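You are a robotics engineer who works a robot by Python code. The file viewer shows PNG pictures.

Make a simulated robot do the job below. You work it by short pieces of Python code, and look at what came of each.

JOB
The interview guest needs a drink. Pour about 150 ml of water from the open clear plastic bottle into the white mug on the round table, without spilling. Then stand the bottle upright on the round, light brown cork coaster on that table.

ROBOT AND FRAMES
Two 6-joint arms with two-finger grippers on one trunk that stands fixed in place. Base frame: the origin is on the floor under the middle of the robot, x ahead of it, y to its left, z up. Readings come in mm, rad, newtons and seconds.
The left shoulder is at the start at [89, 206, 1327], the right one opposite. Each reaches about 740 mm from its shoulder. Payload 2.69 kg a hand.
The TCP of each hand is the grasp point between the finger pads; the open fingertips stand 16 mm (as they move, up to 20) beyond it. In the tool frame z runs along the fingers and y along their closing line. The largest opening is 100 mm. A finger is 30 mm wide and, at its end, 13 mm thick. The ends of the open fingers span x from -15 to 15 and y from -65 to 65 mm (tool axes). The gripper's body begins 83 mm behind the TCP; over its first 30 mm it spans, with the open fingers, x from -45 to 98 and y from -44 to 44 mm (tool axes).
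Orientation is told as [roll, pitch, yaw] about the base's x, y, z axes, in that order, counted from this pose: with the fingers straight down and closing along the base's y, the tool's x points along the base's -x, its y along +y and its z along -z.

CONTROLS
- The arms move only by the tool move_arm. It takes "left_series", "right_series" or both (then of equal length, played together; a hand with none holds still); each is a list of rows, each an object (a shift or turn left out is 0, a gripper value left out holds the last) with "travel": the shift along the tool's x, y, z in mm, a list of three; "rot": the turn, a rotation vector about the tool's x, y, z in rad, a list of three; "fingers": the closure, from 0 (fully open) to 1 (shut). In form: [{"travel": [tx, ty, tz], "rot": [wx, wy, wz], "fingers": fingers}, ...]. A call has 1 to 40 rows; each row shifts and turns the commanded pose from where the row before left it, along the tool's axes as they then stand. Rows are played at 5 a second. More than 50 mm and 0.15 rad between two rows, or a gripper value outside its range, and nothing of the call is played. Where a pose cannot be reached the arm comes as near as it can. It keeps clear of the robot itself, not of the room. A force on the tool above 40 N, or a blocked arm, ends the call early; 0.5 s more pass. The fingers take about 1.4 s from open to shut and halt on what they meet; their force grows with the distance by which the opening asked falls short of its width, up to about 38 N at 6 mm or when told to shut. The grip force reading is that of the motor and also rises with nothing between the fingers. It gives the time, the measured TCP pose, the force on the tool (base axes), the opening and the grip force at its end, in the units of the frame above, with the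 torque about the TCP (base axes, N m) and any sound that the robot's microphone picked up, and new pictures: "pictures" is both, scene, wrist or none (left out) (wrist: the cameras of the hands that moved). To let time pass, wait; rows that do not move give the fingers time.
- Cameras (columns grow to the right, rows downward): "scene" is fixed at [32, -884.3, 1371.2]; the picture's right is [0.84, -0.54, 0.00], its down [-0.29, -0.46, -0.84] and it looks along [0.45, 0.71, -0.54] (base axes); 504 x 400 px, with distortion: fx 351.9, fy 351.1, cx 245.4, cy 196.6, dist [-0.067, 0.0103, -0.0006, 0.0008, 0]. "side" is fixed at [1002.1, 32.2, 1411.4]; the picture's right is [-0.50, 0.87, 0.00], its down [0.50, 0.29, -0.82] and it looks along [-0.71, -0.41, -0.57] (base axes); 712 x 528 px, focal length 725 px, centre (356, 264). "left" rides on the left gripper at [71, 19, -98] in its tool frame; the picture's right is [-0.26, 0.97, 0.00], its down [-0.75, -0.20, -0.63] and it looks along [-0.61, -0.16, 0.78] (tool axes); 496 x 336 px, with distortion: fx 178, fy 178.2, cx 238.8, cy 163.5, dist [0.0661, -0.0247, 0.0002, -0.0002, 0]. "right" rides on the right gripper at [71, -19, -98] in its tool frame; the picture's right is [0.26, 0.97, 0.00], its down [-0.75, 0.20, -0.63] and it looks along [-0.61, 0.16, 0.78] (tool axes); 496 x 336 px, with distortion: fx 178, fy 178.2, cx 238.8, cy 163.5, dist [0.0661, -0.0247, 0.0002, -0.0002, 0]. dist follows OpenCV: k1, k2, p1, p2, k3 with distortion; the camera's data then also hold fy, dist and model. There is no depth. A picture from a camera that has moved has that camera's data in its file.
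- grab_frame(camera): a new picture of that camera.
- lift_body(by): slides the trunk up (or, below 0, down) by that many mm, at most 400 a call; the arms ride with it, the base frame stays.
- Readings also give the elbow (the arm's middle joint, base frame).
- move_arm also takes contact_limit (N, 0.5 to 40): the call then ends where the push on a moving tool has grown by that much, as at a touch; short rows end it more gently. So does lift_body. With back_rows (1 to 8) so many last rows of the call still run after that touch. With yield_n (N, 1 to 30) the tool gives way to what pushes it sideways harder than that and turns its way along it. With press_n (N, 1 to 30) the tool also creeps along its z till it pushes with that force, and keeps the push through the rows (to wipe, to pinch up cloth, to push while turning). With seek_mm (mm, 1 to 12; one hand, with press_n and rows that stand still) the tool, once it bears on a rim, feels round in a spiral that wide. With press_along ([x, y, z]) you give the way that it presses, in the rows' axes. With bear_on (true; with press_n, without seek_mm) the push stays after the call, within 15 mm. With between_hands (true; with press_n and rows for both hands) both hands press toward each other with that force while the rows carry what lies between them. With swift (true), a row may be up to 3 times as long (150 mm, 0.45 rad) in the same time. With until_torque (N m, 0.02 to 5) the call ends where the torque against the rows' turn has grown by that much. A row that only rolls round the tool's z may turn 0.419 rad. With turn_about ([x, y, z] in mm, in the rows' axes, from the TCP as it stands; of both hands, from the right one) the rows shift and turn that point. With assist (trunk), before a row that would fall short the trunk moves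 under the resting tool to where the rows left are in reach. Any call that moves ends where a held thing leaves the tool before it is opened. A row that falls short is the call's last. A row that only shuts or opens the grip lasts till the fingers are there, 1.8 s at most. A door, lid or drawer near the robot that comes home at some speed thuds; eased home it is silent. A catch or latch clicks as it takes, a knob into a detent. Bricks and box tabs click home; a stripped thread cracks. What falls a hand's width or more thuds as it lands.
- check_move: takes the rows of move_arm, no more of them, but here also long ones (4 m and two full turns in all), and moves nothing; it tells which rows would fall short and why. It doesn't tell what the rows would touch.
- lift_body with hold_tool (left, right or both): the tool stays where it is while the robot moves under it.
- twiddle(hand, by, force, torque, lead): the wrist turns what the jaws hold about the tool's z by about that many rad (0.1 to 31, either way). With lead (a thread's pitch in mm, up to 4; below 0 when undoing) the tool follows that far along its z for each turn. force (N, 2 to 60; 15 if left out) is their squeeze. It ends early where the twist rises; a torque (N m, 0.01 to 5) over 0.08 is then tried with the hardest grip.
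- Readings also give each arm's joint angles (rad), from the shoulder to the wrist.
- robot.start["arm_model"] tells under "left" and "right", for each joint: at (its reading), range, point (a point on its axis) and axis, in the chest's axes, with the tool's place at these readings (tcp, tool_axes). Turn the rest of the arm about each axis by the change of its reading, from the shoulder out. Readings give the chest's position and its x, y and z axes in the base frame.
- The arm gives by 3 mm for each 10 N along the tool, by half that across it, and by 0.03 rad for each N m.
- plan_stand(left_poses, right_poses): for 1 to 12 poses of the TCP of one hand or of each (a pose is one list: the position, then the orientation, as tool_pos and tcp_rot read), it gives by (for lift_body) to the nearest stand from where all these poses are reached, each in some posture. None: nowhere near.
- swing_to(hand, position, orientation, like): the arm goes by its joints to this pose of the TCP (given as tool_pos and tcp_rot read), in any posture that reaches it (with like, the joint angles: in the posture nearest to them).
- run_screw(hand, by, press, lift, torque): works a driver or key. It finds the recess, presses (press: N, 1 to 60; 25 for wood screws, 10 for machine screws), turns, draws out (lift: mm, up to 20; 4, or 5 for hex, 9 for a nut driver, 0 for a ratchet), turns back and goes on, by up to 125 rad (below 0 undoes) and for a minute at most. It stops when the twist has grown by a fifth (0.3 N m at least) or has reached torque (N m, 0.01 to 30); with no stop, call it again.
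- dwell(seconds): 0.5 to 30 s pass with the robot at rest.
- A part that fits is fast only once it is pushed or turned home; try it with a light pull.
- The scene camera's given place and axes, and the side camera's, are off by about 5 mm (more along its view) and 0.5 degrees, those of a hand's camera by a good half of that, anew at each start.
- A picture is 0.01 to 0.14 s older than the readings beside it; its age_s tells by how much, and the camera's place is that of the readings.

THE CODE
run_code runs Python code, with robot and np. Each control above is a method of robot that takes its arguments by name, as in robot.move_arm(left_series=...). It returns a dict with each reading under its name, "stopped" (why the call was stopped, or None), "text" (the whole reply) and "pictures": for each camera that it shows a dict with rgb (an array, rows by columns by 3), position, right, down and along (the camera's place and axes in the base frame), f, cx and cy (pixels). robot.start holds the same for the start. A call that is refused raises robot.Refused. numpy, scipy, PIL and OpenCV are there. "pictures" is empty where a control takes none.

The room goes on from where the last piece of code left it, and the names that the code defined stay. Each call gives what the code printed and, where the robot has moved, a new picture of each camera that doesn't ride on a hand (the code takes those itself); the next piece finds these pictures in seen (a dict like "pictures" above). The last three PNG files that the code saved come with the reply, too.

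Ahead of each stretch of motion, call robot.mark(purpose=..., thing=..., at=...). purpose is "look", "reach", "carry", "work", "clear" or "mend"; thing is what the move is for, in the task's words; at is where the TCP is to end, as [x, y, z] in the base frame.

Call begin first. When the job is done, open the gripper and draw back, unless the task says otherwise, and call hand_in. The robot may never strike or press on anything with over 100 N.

Request:
begin()

```text
The code runs in /workdir/runs/start0.
time: 0.0
left_tool_pos: [521.6, -80.5, 1211.8]
left_tcp_rot: [0.001, 0.0, 0.001]
left_wrist_force: [-0.9, -0.3, 0.2]
left_wrist_torque: [0.01, 0.0, -0.03]
left_finger_gap: 99.8
left_finger_force: 0.0
left_joint angles: [1.758, -0.091, 0.0, 0.284, -2.775, 1.888, -2.611]
left_elbow: [343.5, 78.4, 1368.8]
right_tool_pos: [229.9, -302.8, 1116.7]
right_tcp_rot: [0.0, -0.001, 0.0]
right_wrist_force: [0.4, -0.5, -0.8]
right_wrist_torque: [0.04, 0.01, -0.01]
right_finger_gap: 99.9
right_finger_force: 0.0
right_joint angles: [-0.047, 1.777, 0.0, 2.419, -1.468, 1.386, -2.313]
right_elbow: [95.1, -494.2, 1361.9]
trunk travel left (down, up): [-863.0, 77.0]
chest position: [-0.1, 0.2, 1305.8]
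chest axes: [[1.0, 0.0002, -0.0001], [-0.0002, 1.0, 0.0002], [0.0001, -0.0002, 1.0]]
at 0 s; pictures: scene, side
```

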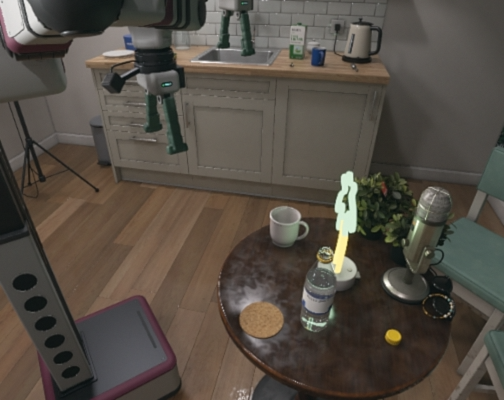

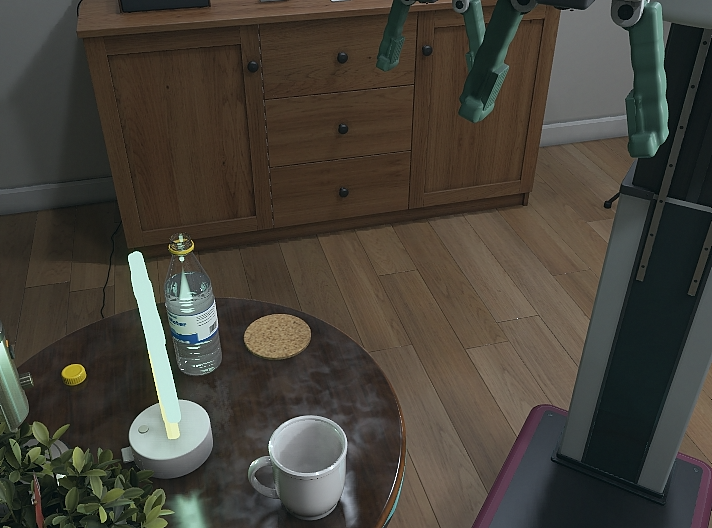

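```python
import cv2, json
from PIL import Image
print(robot.start.keys())
for k,v in robot.start.items():
    if k not in('pictures','text'): print(k,v)
for c,p in robot.start['pictures'].items():
    print(c,{k:v for k,v in p.items() if k!='rgb'})
P0=robot.start['pictures']
def crop(p,x0,y0,x1,y1,s,name):
    im=Image.fromarray(p['rgb'] if isinstance(p,dict) else p).crop((x0,y0,x1,y1)).resize((int((x1-x0)*s),int((y1-y0)*s)),Image.BICUBIC)
    im.save(name); return im
crop(P0['scene'],200,150,480,400,4,'a.png')
crop(P0['side'],0,210,420,528,3,'b.png')
```

```text
dict_keys(['stopped', 'text', 'time', 'left_tool_pos', 'left_tcp_rot', 'left_wrist_force', 'left_wrist_torque', 'left_finger_gap', 'left_finger_force', 'left_joint angles', 'left_elbow', 'right_tool_pos', 'right_tcp_rot', 'right_wrist_force', 'right_wrist_torque', 'right_finger_gap', 'right_finger_force', 'right_joint angles', 'right_elbow', 'trunk travel left (down, up)', 'chest position', 'chest axes', 'pictures', 'arm_model'])
stopped None
time 0.0
left_tool_pos [521.6, -80.5, 1211.8]
left_tcp_rot [0.001, 0.0, 0.001]
left_wrist_force [-0.9, -0.3, 0.2]
left_wrist_torque [0.01, 0.0, -0.03]
left_finger_gap 99.8
left_finger_force 0.0
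left_joint angles [1.758, -0.091, 0.0, 0.284, -2.775, 1.888, -2.611]
left_elbow [343.5, 78.4, 1368.8]
right_tool_pos [229.9, -302.8, 1116.7]
right_tcp_rot [0.0, -0.001, 0.0]
right_wrist_force [0.4, -0.5, -0.8]
right_wrist_torque [0.04, 0.01, -0.01]
right_finger_gap 99.9
right_finger_force 0.0
right_joint angles [-0.047, 1.777, 0.0, 2.419, -1.468, 1.386, -2.313]
right_elbow [95.1, -494.2, 1361.9]
trunk travel left (down, up) [-863.0, 77.0]
chest position [-0.1, 0.2, 1305.8]
chest axes [[1.0, 0.0002, -0.0001], [-0.0002, 1.0, 0.0002], [0.0001, -0.0002, 1.0]]
arm_model {'left': {'at': [1.7579, -0.09128, 0.0, 0.28449, -2.77438, 1.88897, -2.61119], 'range': [[-1.15192, 2.96706], [-0.40143, 2.56563], [0.0, 0.0], [0.03491, 2.51327], [-2.86234, 2.86234], [-2.00713, 2.00713], [-3.00197, 3.00197]], 'point': [[69.8, 148.3, 0.0], [88.5, 205.9, 21.5], [166.8, 170.0, 26.0], [344.6, 78.4, 62.3], [418.3, 46.8, 61.5], [520.6, -79.1, 111.6], [520.7, -79.2, 56.6]], 'axis': [[0.0, -0.9554, -0.2953], [-0.1862, -0.2902, 0.9387], [0.0, 0.0, 0.0], [-0.3747, -0.8622, -0.3409], [-0.8195, 0.48, -0.3132], [0.5054, 0.8629, -0.0001], [-0.0003, 0.0003, 1.0]], 'slides': [False, False, False, False, False, False, False], 'tcp': [520.7, -79.2, -93.4], 'tool_axes': [[-1.0, -0.0005, -0.0003], [-0.0005, 1.0, -0.0003], [0.0003, -0.0003, -1.0]]}, 'right': {'at': [-0.04782, 1.77675, 0.0, 2.41955, -1.468, 1.38597, -2.31169], 'range': [[-1.15192, 2.96706], [-0.40143, 2.56563], [0.0, 0.0], [0.03491, 2.51327], [-2.86234, 2.86234], [-2.00713, 2.00713], [-3.00197, 3.00197]], 'point': [[69.8, -147.7, 0.1], [68.9, -212.0, 0.1], [68.5, -296.4, 17.8], [95.1, -493.9, 57.8], [165.6, -457.4, 46.8], [229.8, -302.9, 17.3], [229.9, -302.9, -37.7]], 'axis': [[0.0, -0.9553, 0.2957], [-0.9989, 0.0141, 0.0455], [0.0, 0.0, 0.0], [0.0474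, 0.2044, 0.9777], [0.6635, 0.7252, -0.1838], [-0.7378, 0.675, -0.0004], [0.0003, -0.0003, -1.0]], 'slides': [False, False, False, False, False, False, False], 'tcp': [229.9, -303.0, -187.7], 'tool_axes': [[-1.0, 0.0, -0.0003], [0.0, 1.0, -0.0003], [0.0003, -0.0003, -1.0]]}}
scene {'position': array([  32. , -884.3, 1371.2]), 'right': array([ 0.8422, -0.5391,  0.    ]), 'down': array([-0.2927, -0.4572, -0.8398]), 'along': array([ 0.4528,  0.7073, -0.5428]), 'f': 351.9, 'cx': 245.4, 'cy': 196.6, 'fy': 351.1, 'dist': array([-0.067 ,  0.0103, -0.0006,  0.0008,  0.    ]), 'model': 'radial', 'age_s': 0.098}
right {'position': array([ 159.6, -323.5, 1215. ]), 'right': array([-0.258 ,  0.9661, -0.0016]), 'down': array([0.7506, 0.2014, 0.6292]), 'along': array([ 0.6083,  0.1611, -0.7772]), 'f': 178.0, 'cx': 238.8, 'cy': 163.5, 'fy': 178.2, 'dist': array([ 0.0661, -0.0247,  0.0002, -0.0002,  0.    ]), 'model': 'radial', 'age_s': 0.03}
left {'position': array([ 450.9,  -59.9, 1311. ]), 'right': array([ 0.2588,  0.9659, -0.    ]), 'down': array([ 0.7506, -0.2011,  0.6294]), 'along': array([ 0.6079, -0.1629, -0.777 ]), 'f': 178.0, 'cx': 238.8, 'cy': 163.5, 'fy': 178.2, 'dist': array([ 0.0661, -0.0247,  0.0002, -0.0002,  0.    ]), 'model': 'radial', 'age_s': 0.047}
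side {'position': array([1002.1,   32.2, 1411.4]), 'right': array([-0.5006,  0.8657,  0.    ]), 'down': array([ 0.4954,  0.2865, -0.82  ]), 'along': array([-0.7099, -0.4105, -0.5723]), 'f': 725.3, 'cx': 356.0, 'cy': 264.0, 'age_s': 0.1}
at 0 s; pictures: a.png, b.png
```

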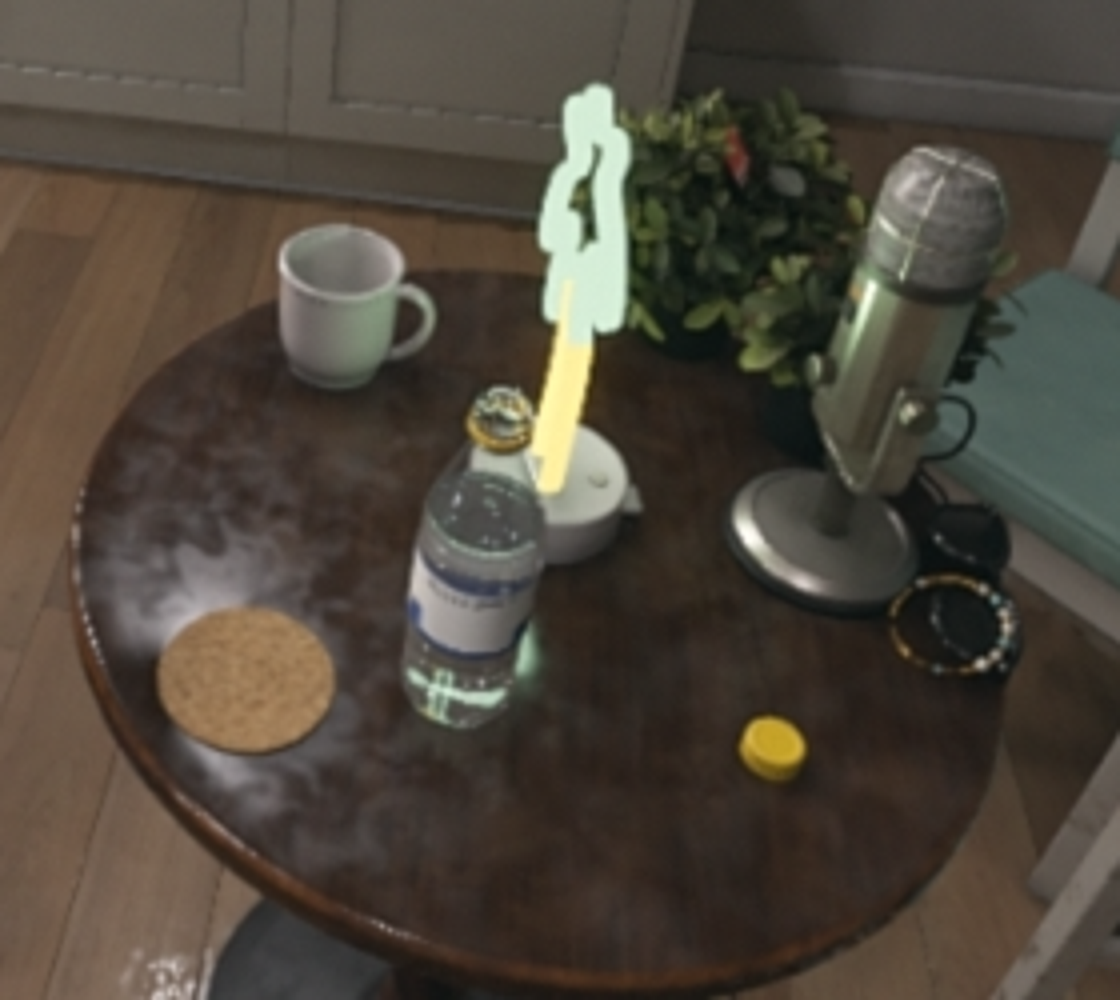

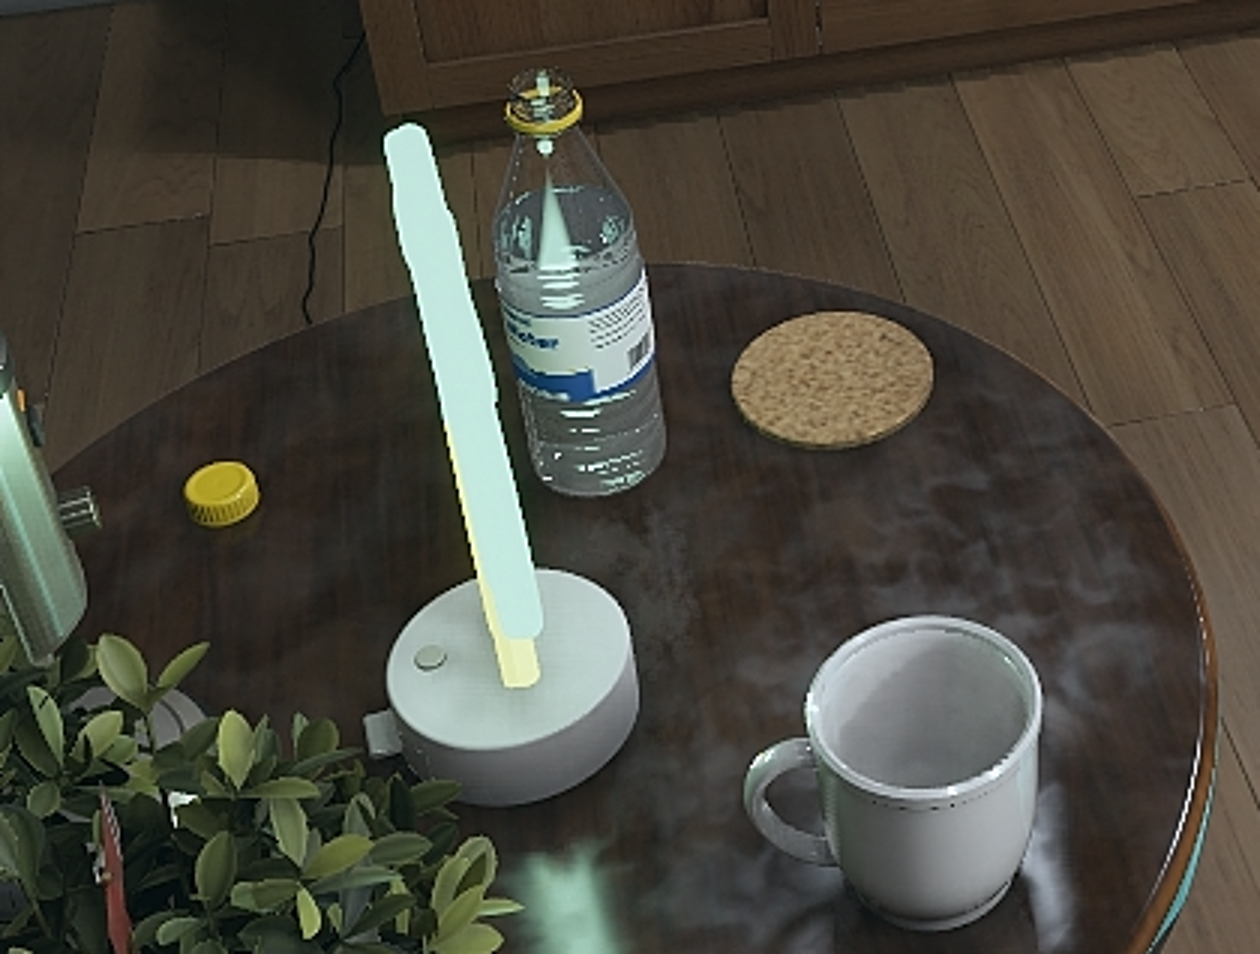

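```python
def ray(p,u,v):
    K=np.array([[p['f'],0,p['cx']],[0,p.get('fy',p['f']),p['cy']],[0,0,1.]])
    d=p.get('dist',np.zeros(5))
    xy=cv2.undistortPoints(np.array([[[u,v]]],float),K,np.array(d,float))[0,0]
    r=xy[0]*np.array(p['right'])+xy[1]*np.array(p['down'])+np.array(p['along'])
    return np.array(p['position'],float), r/np.linalg.norm(r)
def proj(p,X):
    X=np.atleast_2d(X)-np.array(p['position'])
    c=np.stack([X@p['right'],X@p['down'],X@p['along']],1)
    K=np.array([[p['f'],0,p['cx']],[0,p.get('fy',p['f']),p['cy']],[0,0,1.]])
    d=p.get('dist',np.zeros(5))
    return cv2.projectPoints(c,np.zeros(3),np.zeros(3),K,np.array(d,float))[0][:,0]
def tri(obs):
    A=np.zeros((3,3));b=np.zeros(3);R=[]
    for p,u,v in obs:
        o,r=ray(p,u,v);M=np.eye(3)-np.outer(r,r);A+=M;b+=M@o;R.append((o,M))
    X=np.linalg.solve(A,b)
    return X.round(1),[round(float(np.linalg.norm(M@(X-o))),1) for o,M in R]
def onz(p,u,v,z):
    o,r=ray(p,u,v);return o+r*(z-o[2])/r[2]
sc=lambda x,y:(P0['scene'],200+x/4-.375,150+y/4-.375)
sd=lambda x,y:(P0['side'],x/3-.33,210+y/3-.33)
print('coaster',tri([sc(246,678),sd(833,377)]))
print('cap',tri([sc(773,741),sd(220,483)]))
print('mug rim',tri([sc(341,262),sd(924,706)]))
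print('bottle ring',tri([sc(500,428),sd(544,110)]))
print('bottle top',tri([sc(502,407),sd(542,86)]))
print('lamp button',tri([sc(598,480),sd(430,656)]))
print('lamp top',tri([sc(592,95),sd(405,135)]))
print('lamp stem',tri([sc(546,488),sd(520,683)]))
crop(P0['right'],0,0,496,336,2.5,'a.png');crop(P0['left'],0,0,496,336,2.5,'b.png')
```

```text
coaster (array([ 342.9, -476.6,  708. ]), [6.7, 6.7])
cap (array([ 555.4, -670.6,  715.5]), [6.5, 6.5])
mug rim (array([ 558.1, -278.5,  794.6]), [6.6, 6.6])
bottle ring (array([ 442.6, -541.7,  900.9]), [6.3, 6.3])
bottle top (array([ 442.8, -540.5,  913.6]), [6.2, 6.2])
lamp button (array([ 599.8, -492.8,  741. ]), [6.5, 6.5])
lamp top (array([ 586.2, -451. , 1002.7]), [11.4, 11.4])
lamp stem (array([ 581.6, -466.8,  722. ]), [4.9, 4.9])
at 0 s; pictures: a.png, b.png
```

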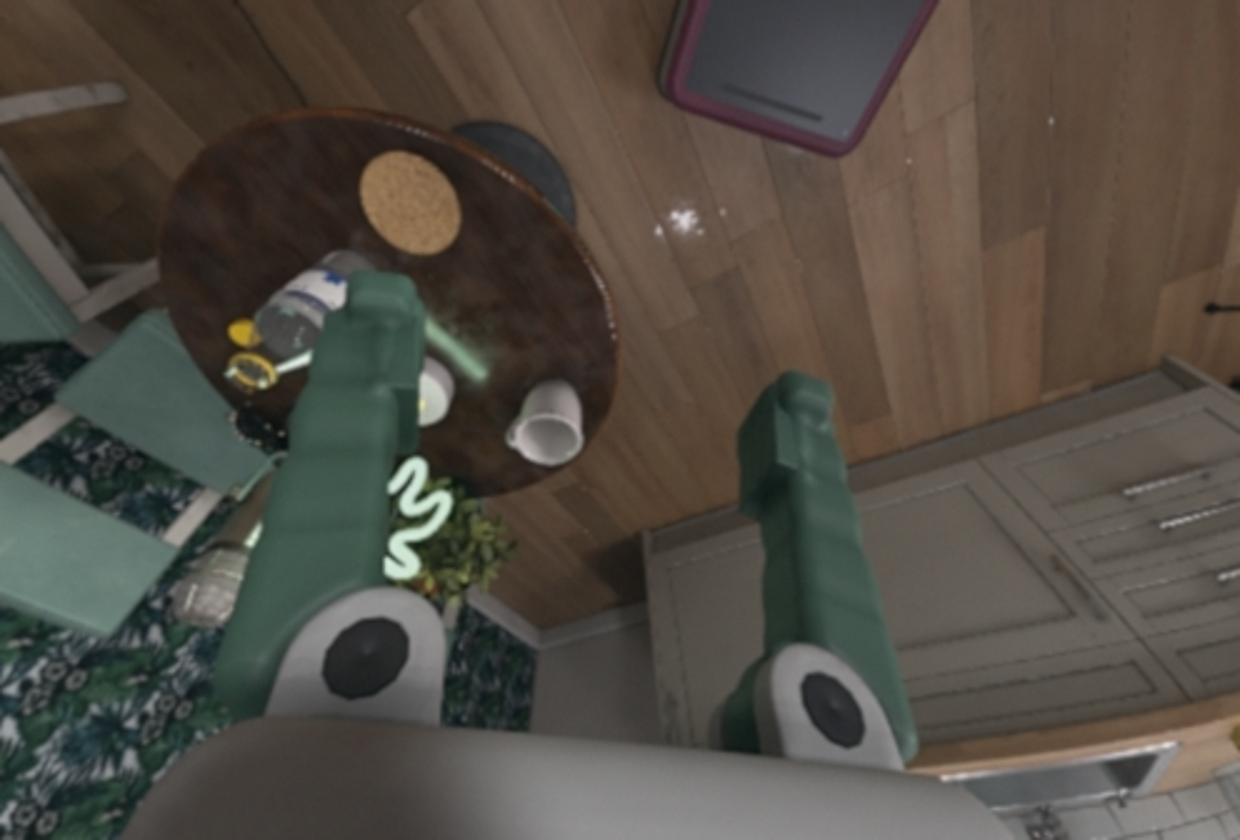

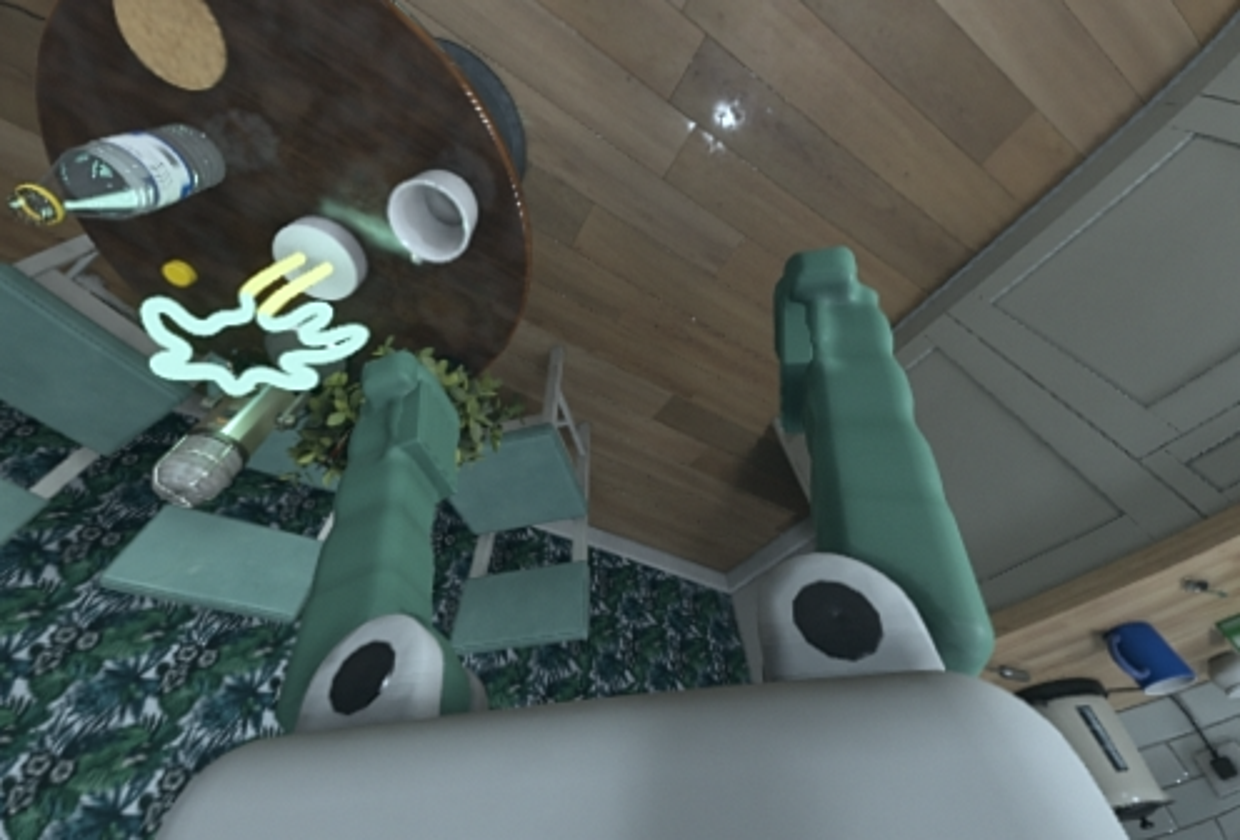

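```python
def avg(cam,n=6):
    ps=[robot.grab_frame(camera=cam)['pictures'][cam] for i in range(n)]
    p=dict(ps[-1]); p['rgb']=np.mean([q['rgb'].astype(float) for q in ps],0).round().astype(np.uint8); return p
A={c:avg(c) for c in ['scene','side','left','right']}
def zoom(p,x0,y0,x1,y1,s,gam=1.0):
    # pixel centre u -> (u-x0+.5)*s
    rgb=p['rgb'][y0:y1,x0:x1]
    rgb=(255*(rgb/255.)**gam).astype(np.uint8)
    return cv2.resize(rgb,None,fx=s,fy=s,interpolation=cv2.INTER_CUBIC)
def save(a,n): Image.fromarray(a).save(n)
save(zoom(A['side'],150,225,240,385,8,.8),'a.png')
save(zoom(A['left'],0,0,220,170,6,.8),'b.png')
save(zoom(A['right'],55,35,255,205,6,.8),'c.png')
```

```text
at 0 s; pictures: a.png, b.png, c.png
```

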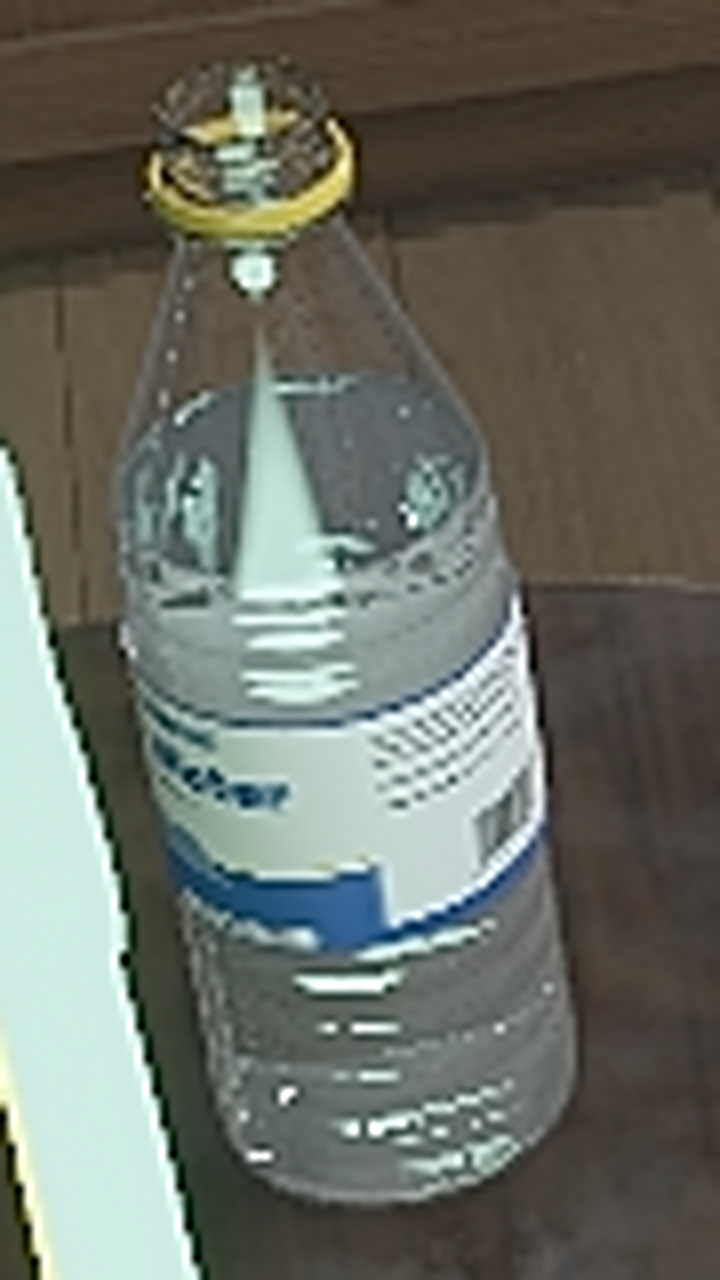

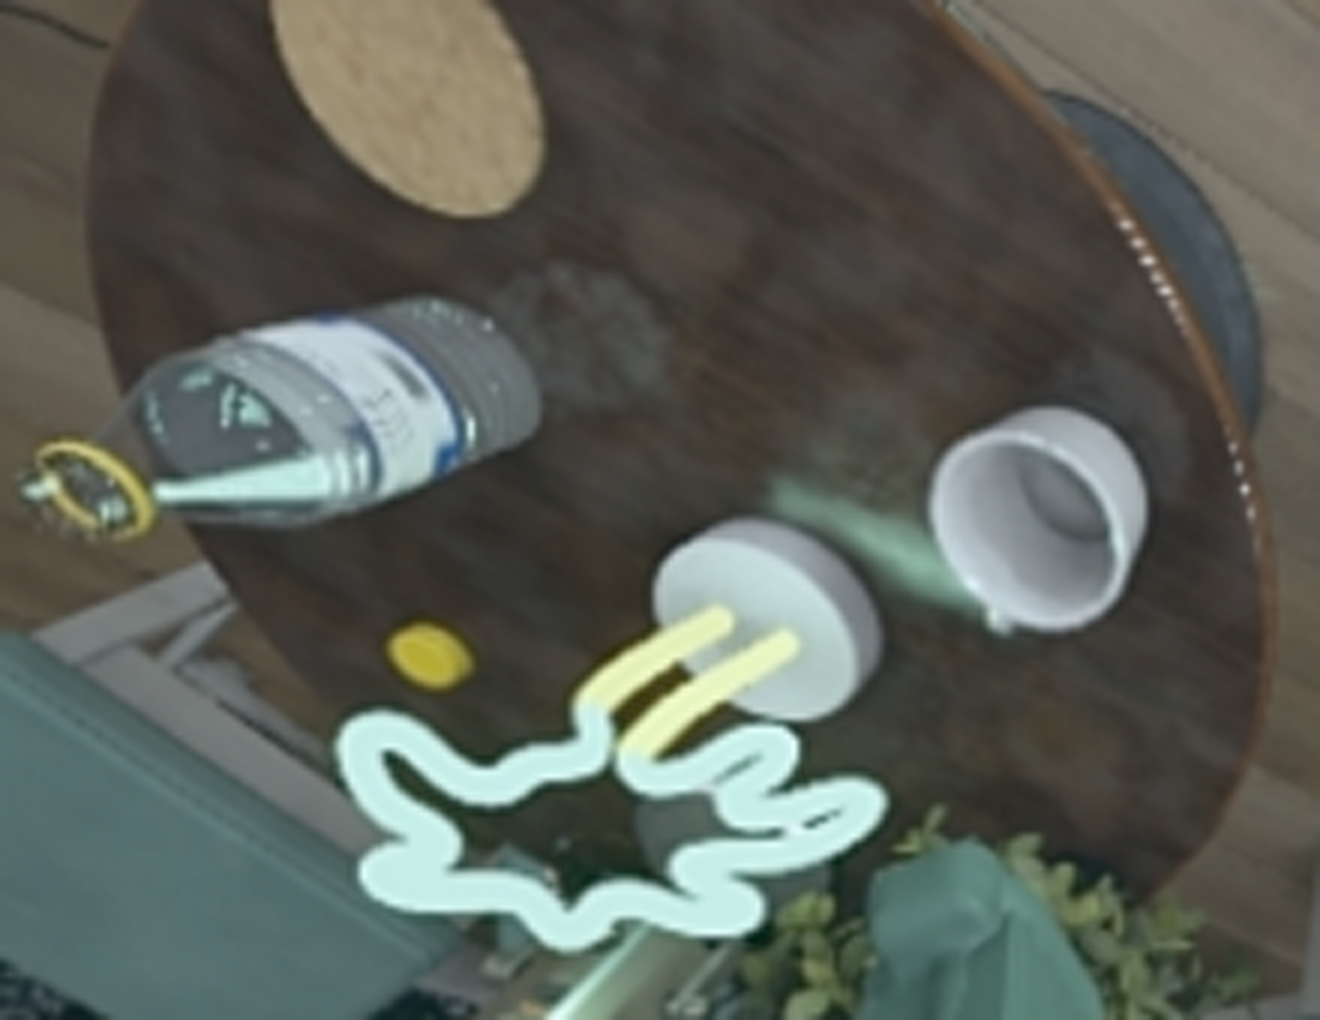

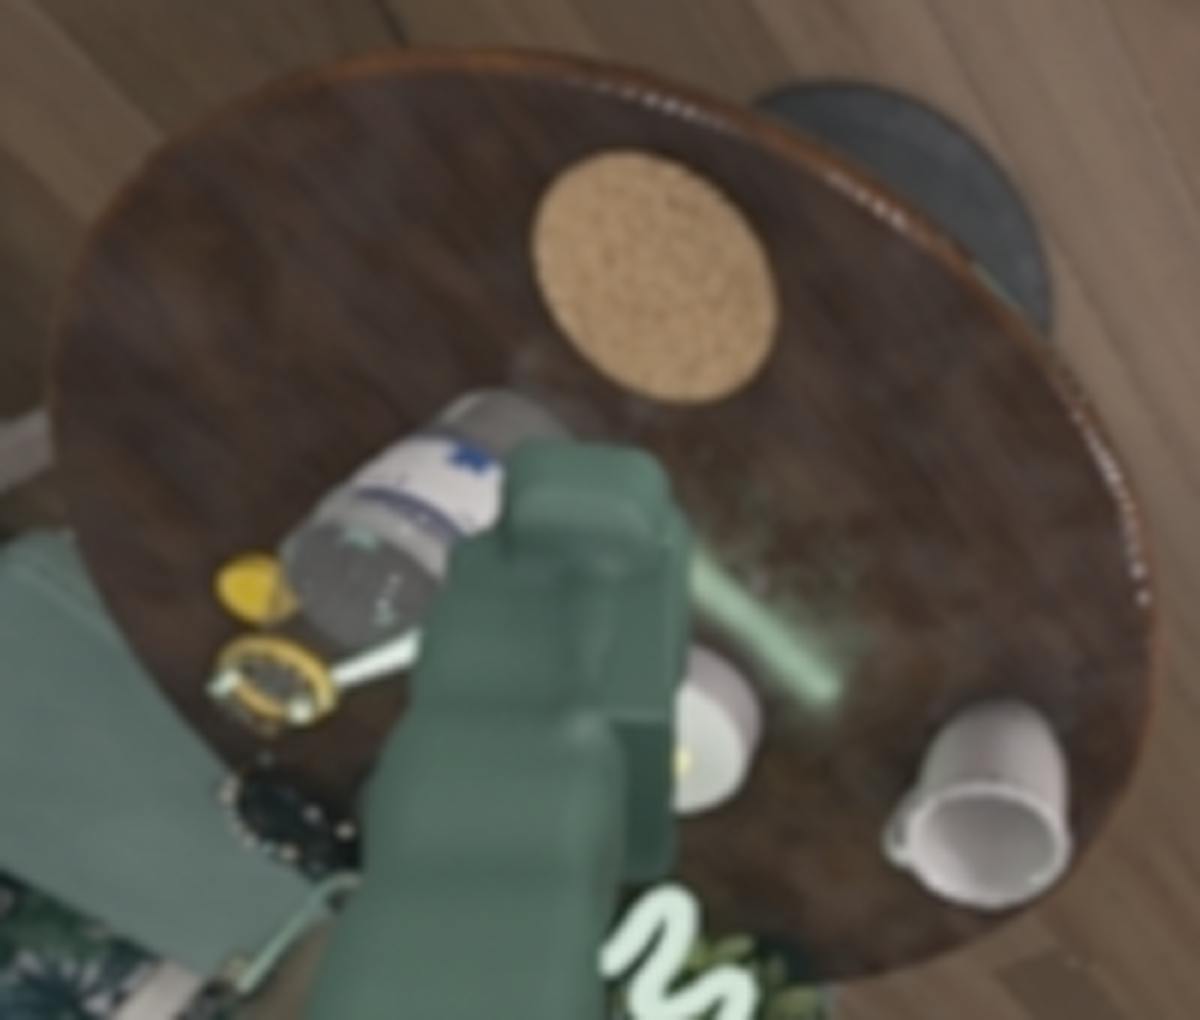

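```python
save(zoom(A['scene'],230,195,350,345,8,.8),'a.png')
save(zoom(A['side'],230,300,370,528,5,.8),'b.png')
save(zoom(A['side'],360,0,712,180,4,.8),'c.png')
```

```text
at 0 s; pictures: a.png, b.png, c.png
```

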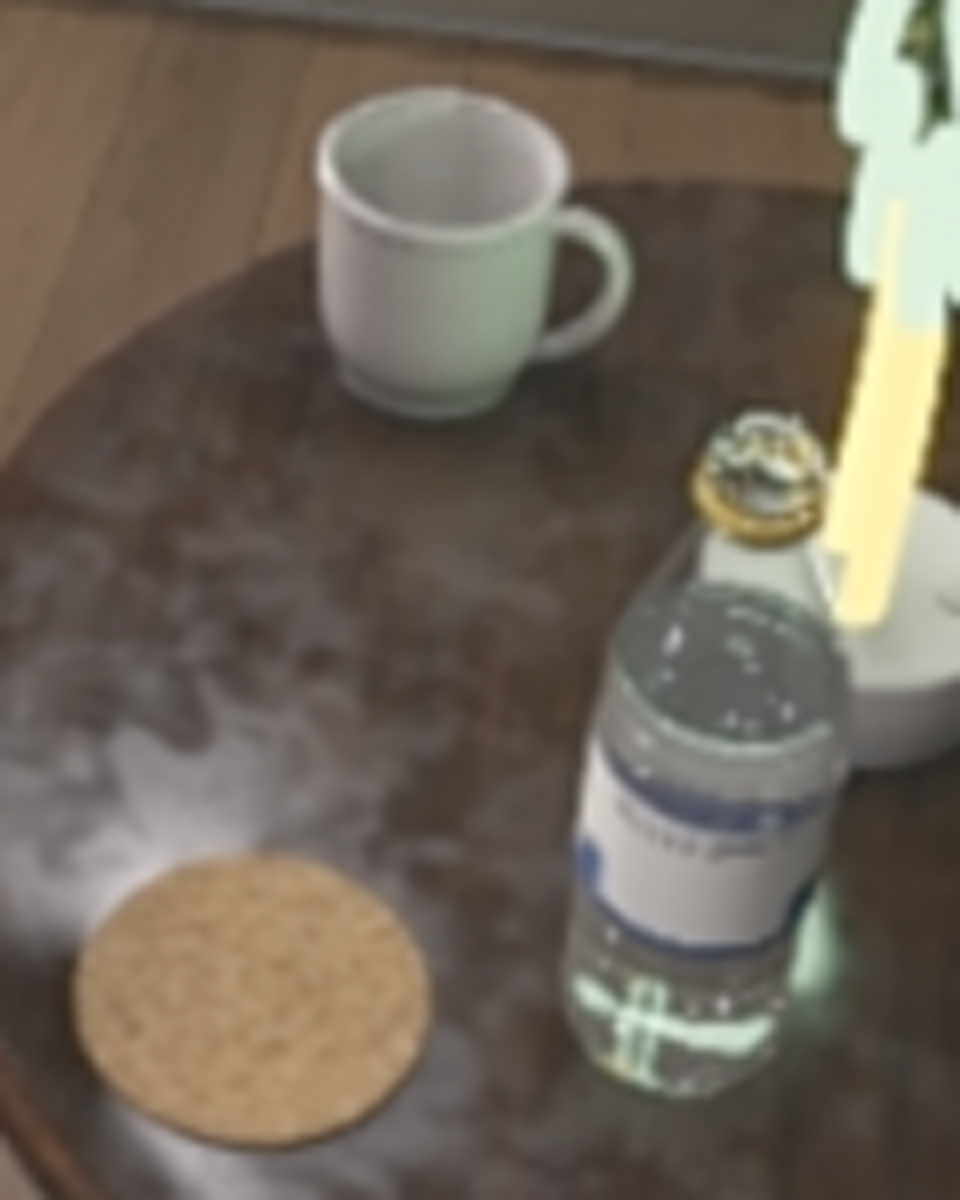

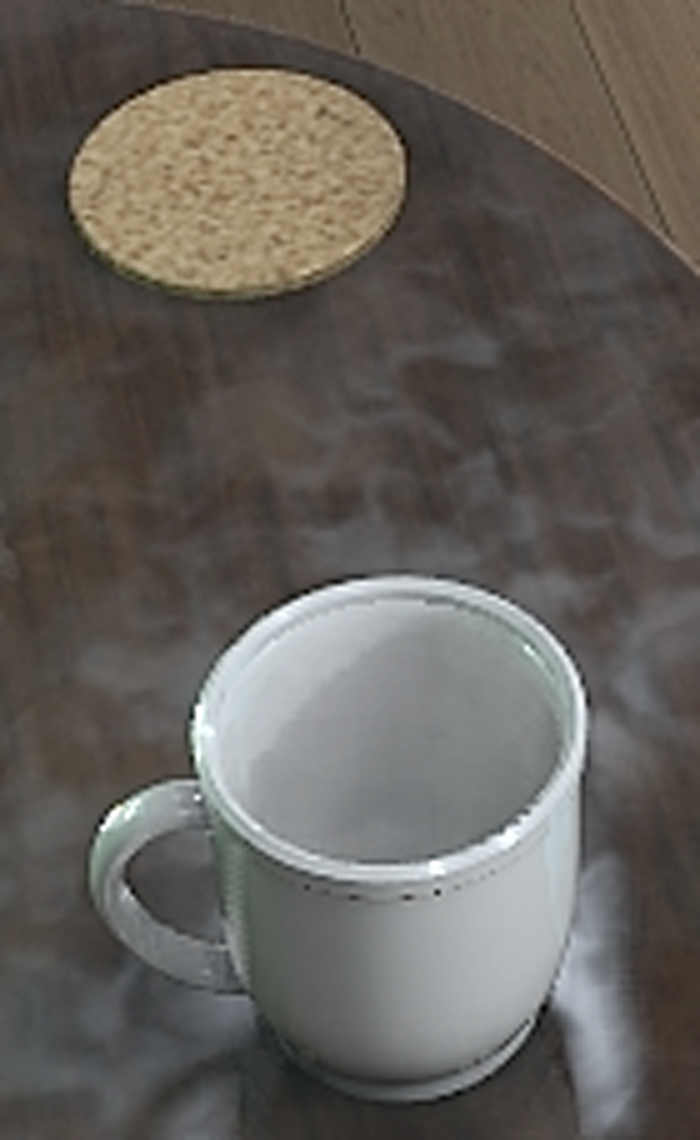

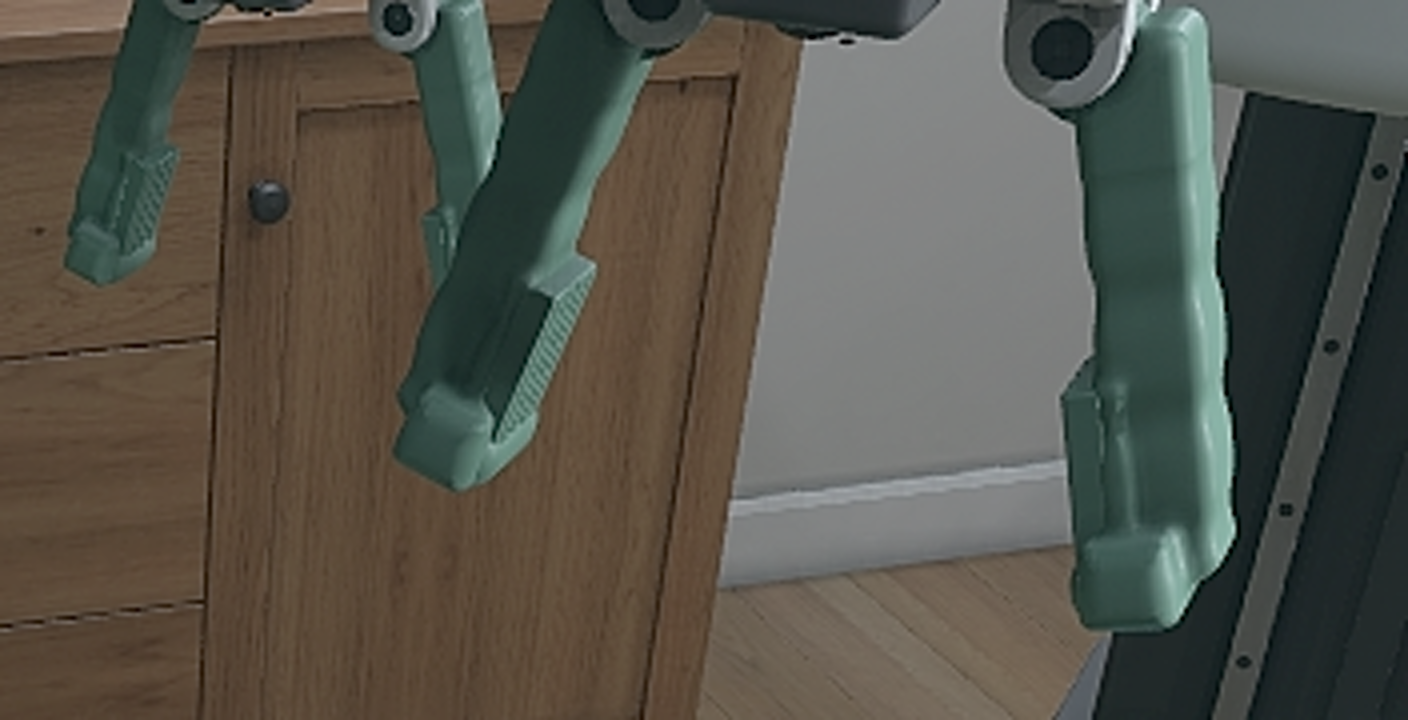

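```python
from scipy.optimize import least_squares
from scipy.spatial.transform import Rotation as Rot
def unz(pts,x0,y0,s): return np.array([[x0+(x+.5)/s-.5,y0+(y+.5)/s-.5] for x,y in pts])
circ={ # (cam,obj): pts
('scene','coaster'):unz([(74,992),(90,930),(150,875),(245,855),(340,872),(405,925),(431,1000),(405,1078),(340,1128),(260,1142),(170,1123),(100,1065)],230,195,8),
('scene','mug'):unz([(318,160),(345,117),(400,93),(450,89),(510,103),(555,135),(570,175),(335,205),(390,235),(450,243),(510,232),(555,205)],230,195,8),
('side','coaster'):unz([(69,187),(95,128),(160,85),(250,67),(330,80),(390,120),(407,165),(385,220),(320,270),(230,290),(140,275),(85,235)],230,300,5),
('side','mug'):unz([(192,735),(215,665),(290,600),(395,575),(490,597),(560,655),(587,725),(560,800),(480,862),(370,885),(270,860),(210,800)],230,300,5),
('left','coaster'):unz([(270,5),(285,70),(330,140),(400,197),(470,217),(525,195),(546,130),(530,60),(492,3)],0,0,6),
('left','mug'):unz([(931,510),(945,463),(990,438),(1050,445),(1100,483),(1128,545),(1110,605),(1050,631),(985,605),(945,560)],0,0,6),
('right','coaster'):unz([(533,245),(555,180),(620,151),(700,175),(755,235),(778,310),(755,378),(685,405),(610,378),(555,318)],55,35,6),
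('right','mug'):unz([(905,835),(930,795),(985,782),(1040,802),(1069,850),(1045,892),(995,907),(935,885)],55,35,6),
}
pts={('scene','ring'):unz([(762,495)],230,195,8)[0],('side','ring'):unz([(250,174)],150,225,8)[0],('left','ring'):unz([(95,487)],0,0,6)[0],('right','ring'):unz([(275,680)],55,35,6)[0],
('scene','cap'):np.array(sc(773,747)[1:]),('side','cap'):np.array(sd(222,493)[1:]),('left','cap'):unz([(430,655)],0,0,6)[0],('right','cap'):unz([(256,589)],55,35,6)[0],
('scene','btn'):np.array(sc(598,480)[1:]),('side','btn'):np.array(sd(430,656)[1:])}
cams=['scene','side','left','right']
def adj(p,d):
    q=dict(p); R=Rot.from_rotvec(d[3:]).as_matrix()
    q['position']=np.array(p['position'])+d[:3]
    for k in('right','down','along'): q[k]=R@np.array(p[k])
    return q
th=np.linspace(0,2*np.pi,361)
def cir(c,r): return np.stack([c[0]+r*np.cos(th),c[1]+r*np.sin(th),c[2]+0*th],1)
def cres(p,c,r,uv):
    out=[]
    for u,v in uv:
        X=onz(p,u,v,c[2]); d=X[:2]-c[:2]; n=d/np.linalg.norm(d)
        Y=np.r_[c[:2]+n*r,c[2]]; T=Y+np.r_[-n[1],n[0],0]
        a,b=proj(p,[Y,T]); t=(b-a)/np.linalg.norm(b-a)
        out.append(t[0]*(v-a[1])-t[1]*(u-a[0]))
    return np.array(out)
def unpack(x):
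    C={c:adj(A[c],x[6*i:6*i+6]) for i,c in enumerate(cams)}
    o=x[24:]
    return C,{'coaster':o[0:4],'mug':o[4:8],'ring':o[8:11],'cap':o[11:14],'btn':o[14:17]}
def res(x):
    C,O=unpack(x); r=[]
    for (c,o),uv in circ.items(): r+=list(cres(C[c],O[o][:3],O[o][3],uv)/0.6)
    for (c,o),uv in pts.items(): r+=list((proj(C[c],O[o])[0]-uv)/0.5)
    for i,c in enumerate(cams):
        k=1 if i<2 else .55
        r+=list(x[6*i:6*i+3]/(4*k))+list(x[6*i+3:6*i+6]/(0.007*k))
    return np.array(r)
x0=np.r_[np.zeros(24),343,-477,708,48,558,-278,795,42,443,-542,901,555,-670,712,600,-493,741]
s=least_squares(res,x0,x_scale=np.r_[[1,1,1,.002,.002,.002]*4,np.ones(17)])
C,O=unpack(s.x); print({k:v.round(1) for k,v in O.items()}); print(s.x[:24].reshape(4,6).round(4)); print(np.sqrt(np.mean(s.fun**2)))
cov=np.linalg.inv(s.jac.T@s.jac); print(np.sqrt(np.diag(cov))[24:].round(1))
camd={c:s.x[6*i:6*i+6] for i,c in enumerate(cams)}
```

```text
{'coaster': array([ 340.1, -476.9,  706.8,   50.6]), 'mug': array([ 556.1, -281.3,  790.7,   43.5]), 'ring': array([ 439.1, -543.7,  898.8]), 'cap': array([ 550.4, -675.2,  706.6]), 'btn': array([ 595.8, -497.1,  736.9])}
[[ 1.0134e+00 -7.8190e-01  2.8640e-01 -5.3000e-03  4.0000e-03 -6.6000e-03]
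 [-4.0480e-01 -1.3660e-01  2.1560e-01  1.6000e-03  1.2000e-03 -7.9000e-03]
 [ 3.1570e-01 -4.8320e-01  3.2600e-01 -5.0000e-04 -2.0000e-03  3.6000e-03]
 [-4.9980e-01  7.6120e-01 -4.7790e-01  2.8000e-03  1.2000e-03  8.0000e-04]]
0.5316308913121303
[2.  2.2 3.3 0.3 2.  1.9 2.9 0.3 1.9 2.1 2.5 2.4 2.7 3.4 2.3 2.4 3.2]
at 0 s; pictures: none, as the robot has not moved
```

```python
def overlay(p,box,s,curves,gam=.8):
    im=zoom(p,*box,s,gam).copy()
    for X,col in curves:
        uv=(proj(p,X)-np.array(box[:2])+.5)*s-.5
        cv2.polylines(im,[np.round(uv*16).astype(np.int32)],False,col,1,cv2.LINE_AA,4)
    return im
B=O['ring'][:2]
# silhouette -> radius vs height
def sil(p,u,v,c):
    o,r=ray(p,u,v); t=((c-o[:2])@r[:2])/(r[:2]@r[:2]); X=o+t*r
    return round(float(np.cross(np.r_[r[:2]/np.linalg.norm(r[:2]),0],np.r_[X[:2]-c,0])[2]),1),round(X[2],1)
for u,v in unz([(157,115),(330,100),(147,190),(355,160),(176,240),(345,222),(145,370),(420,335),(118,480),(485,450),(122,600),(505,540),(140,740),(530,660),(165,860),(548,800),(200,1030),(570,980),(220,1120),(577,1060)],150,225,8): print(sil(C['side'],u,v,B))
cur=[(cir(np.r_[B,z],r),col) for z,r,col in [(702,30,(255,0,0)),(712,32.5,(255,0,0)),(775,33,(0,255,0)),(817,33,(0,255,0)),(850,31,(0,255,255)),(899,17,(255,0,255)),(914,13.5,(255,0,0))]]
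save(np.hstack([overlay(C['side'],(150,225,240,385),7,cur),overlay(C['scene'],(280,215,370,375),7,cur)]),'a.png')
```

```text
(12.7, np.float64(912.7))
(-14.0, np.float64(910.9))
(16.2, np.float64(899.2))
(-16.5, np.float64(899.0))
(13.1, np.float64(889.0))
(-13.5, np.float64(887.5))
(21.4, np.float64(865.2))
(-22.6, np.float64(863.7))
(28.7, np.float64(844.9))
(-30.4, np.float64(839.2))
(31.6, np.float64(820.8))
(-31.6, np.float64(820.2))
(33.0, np.float64(791.3))
(-33.0, np.float64(794.2))
(32.6, np.float64(764.7))
(-32.8, np.float64(763.2))
(32.1, np.float64(725.6))
(-32.3, np.float64(721.7))
(31.6, np.float64(704.2))
(-31.6, np.float64(702.7))
at 0 s; pictures: a.png
```

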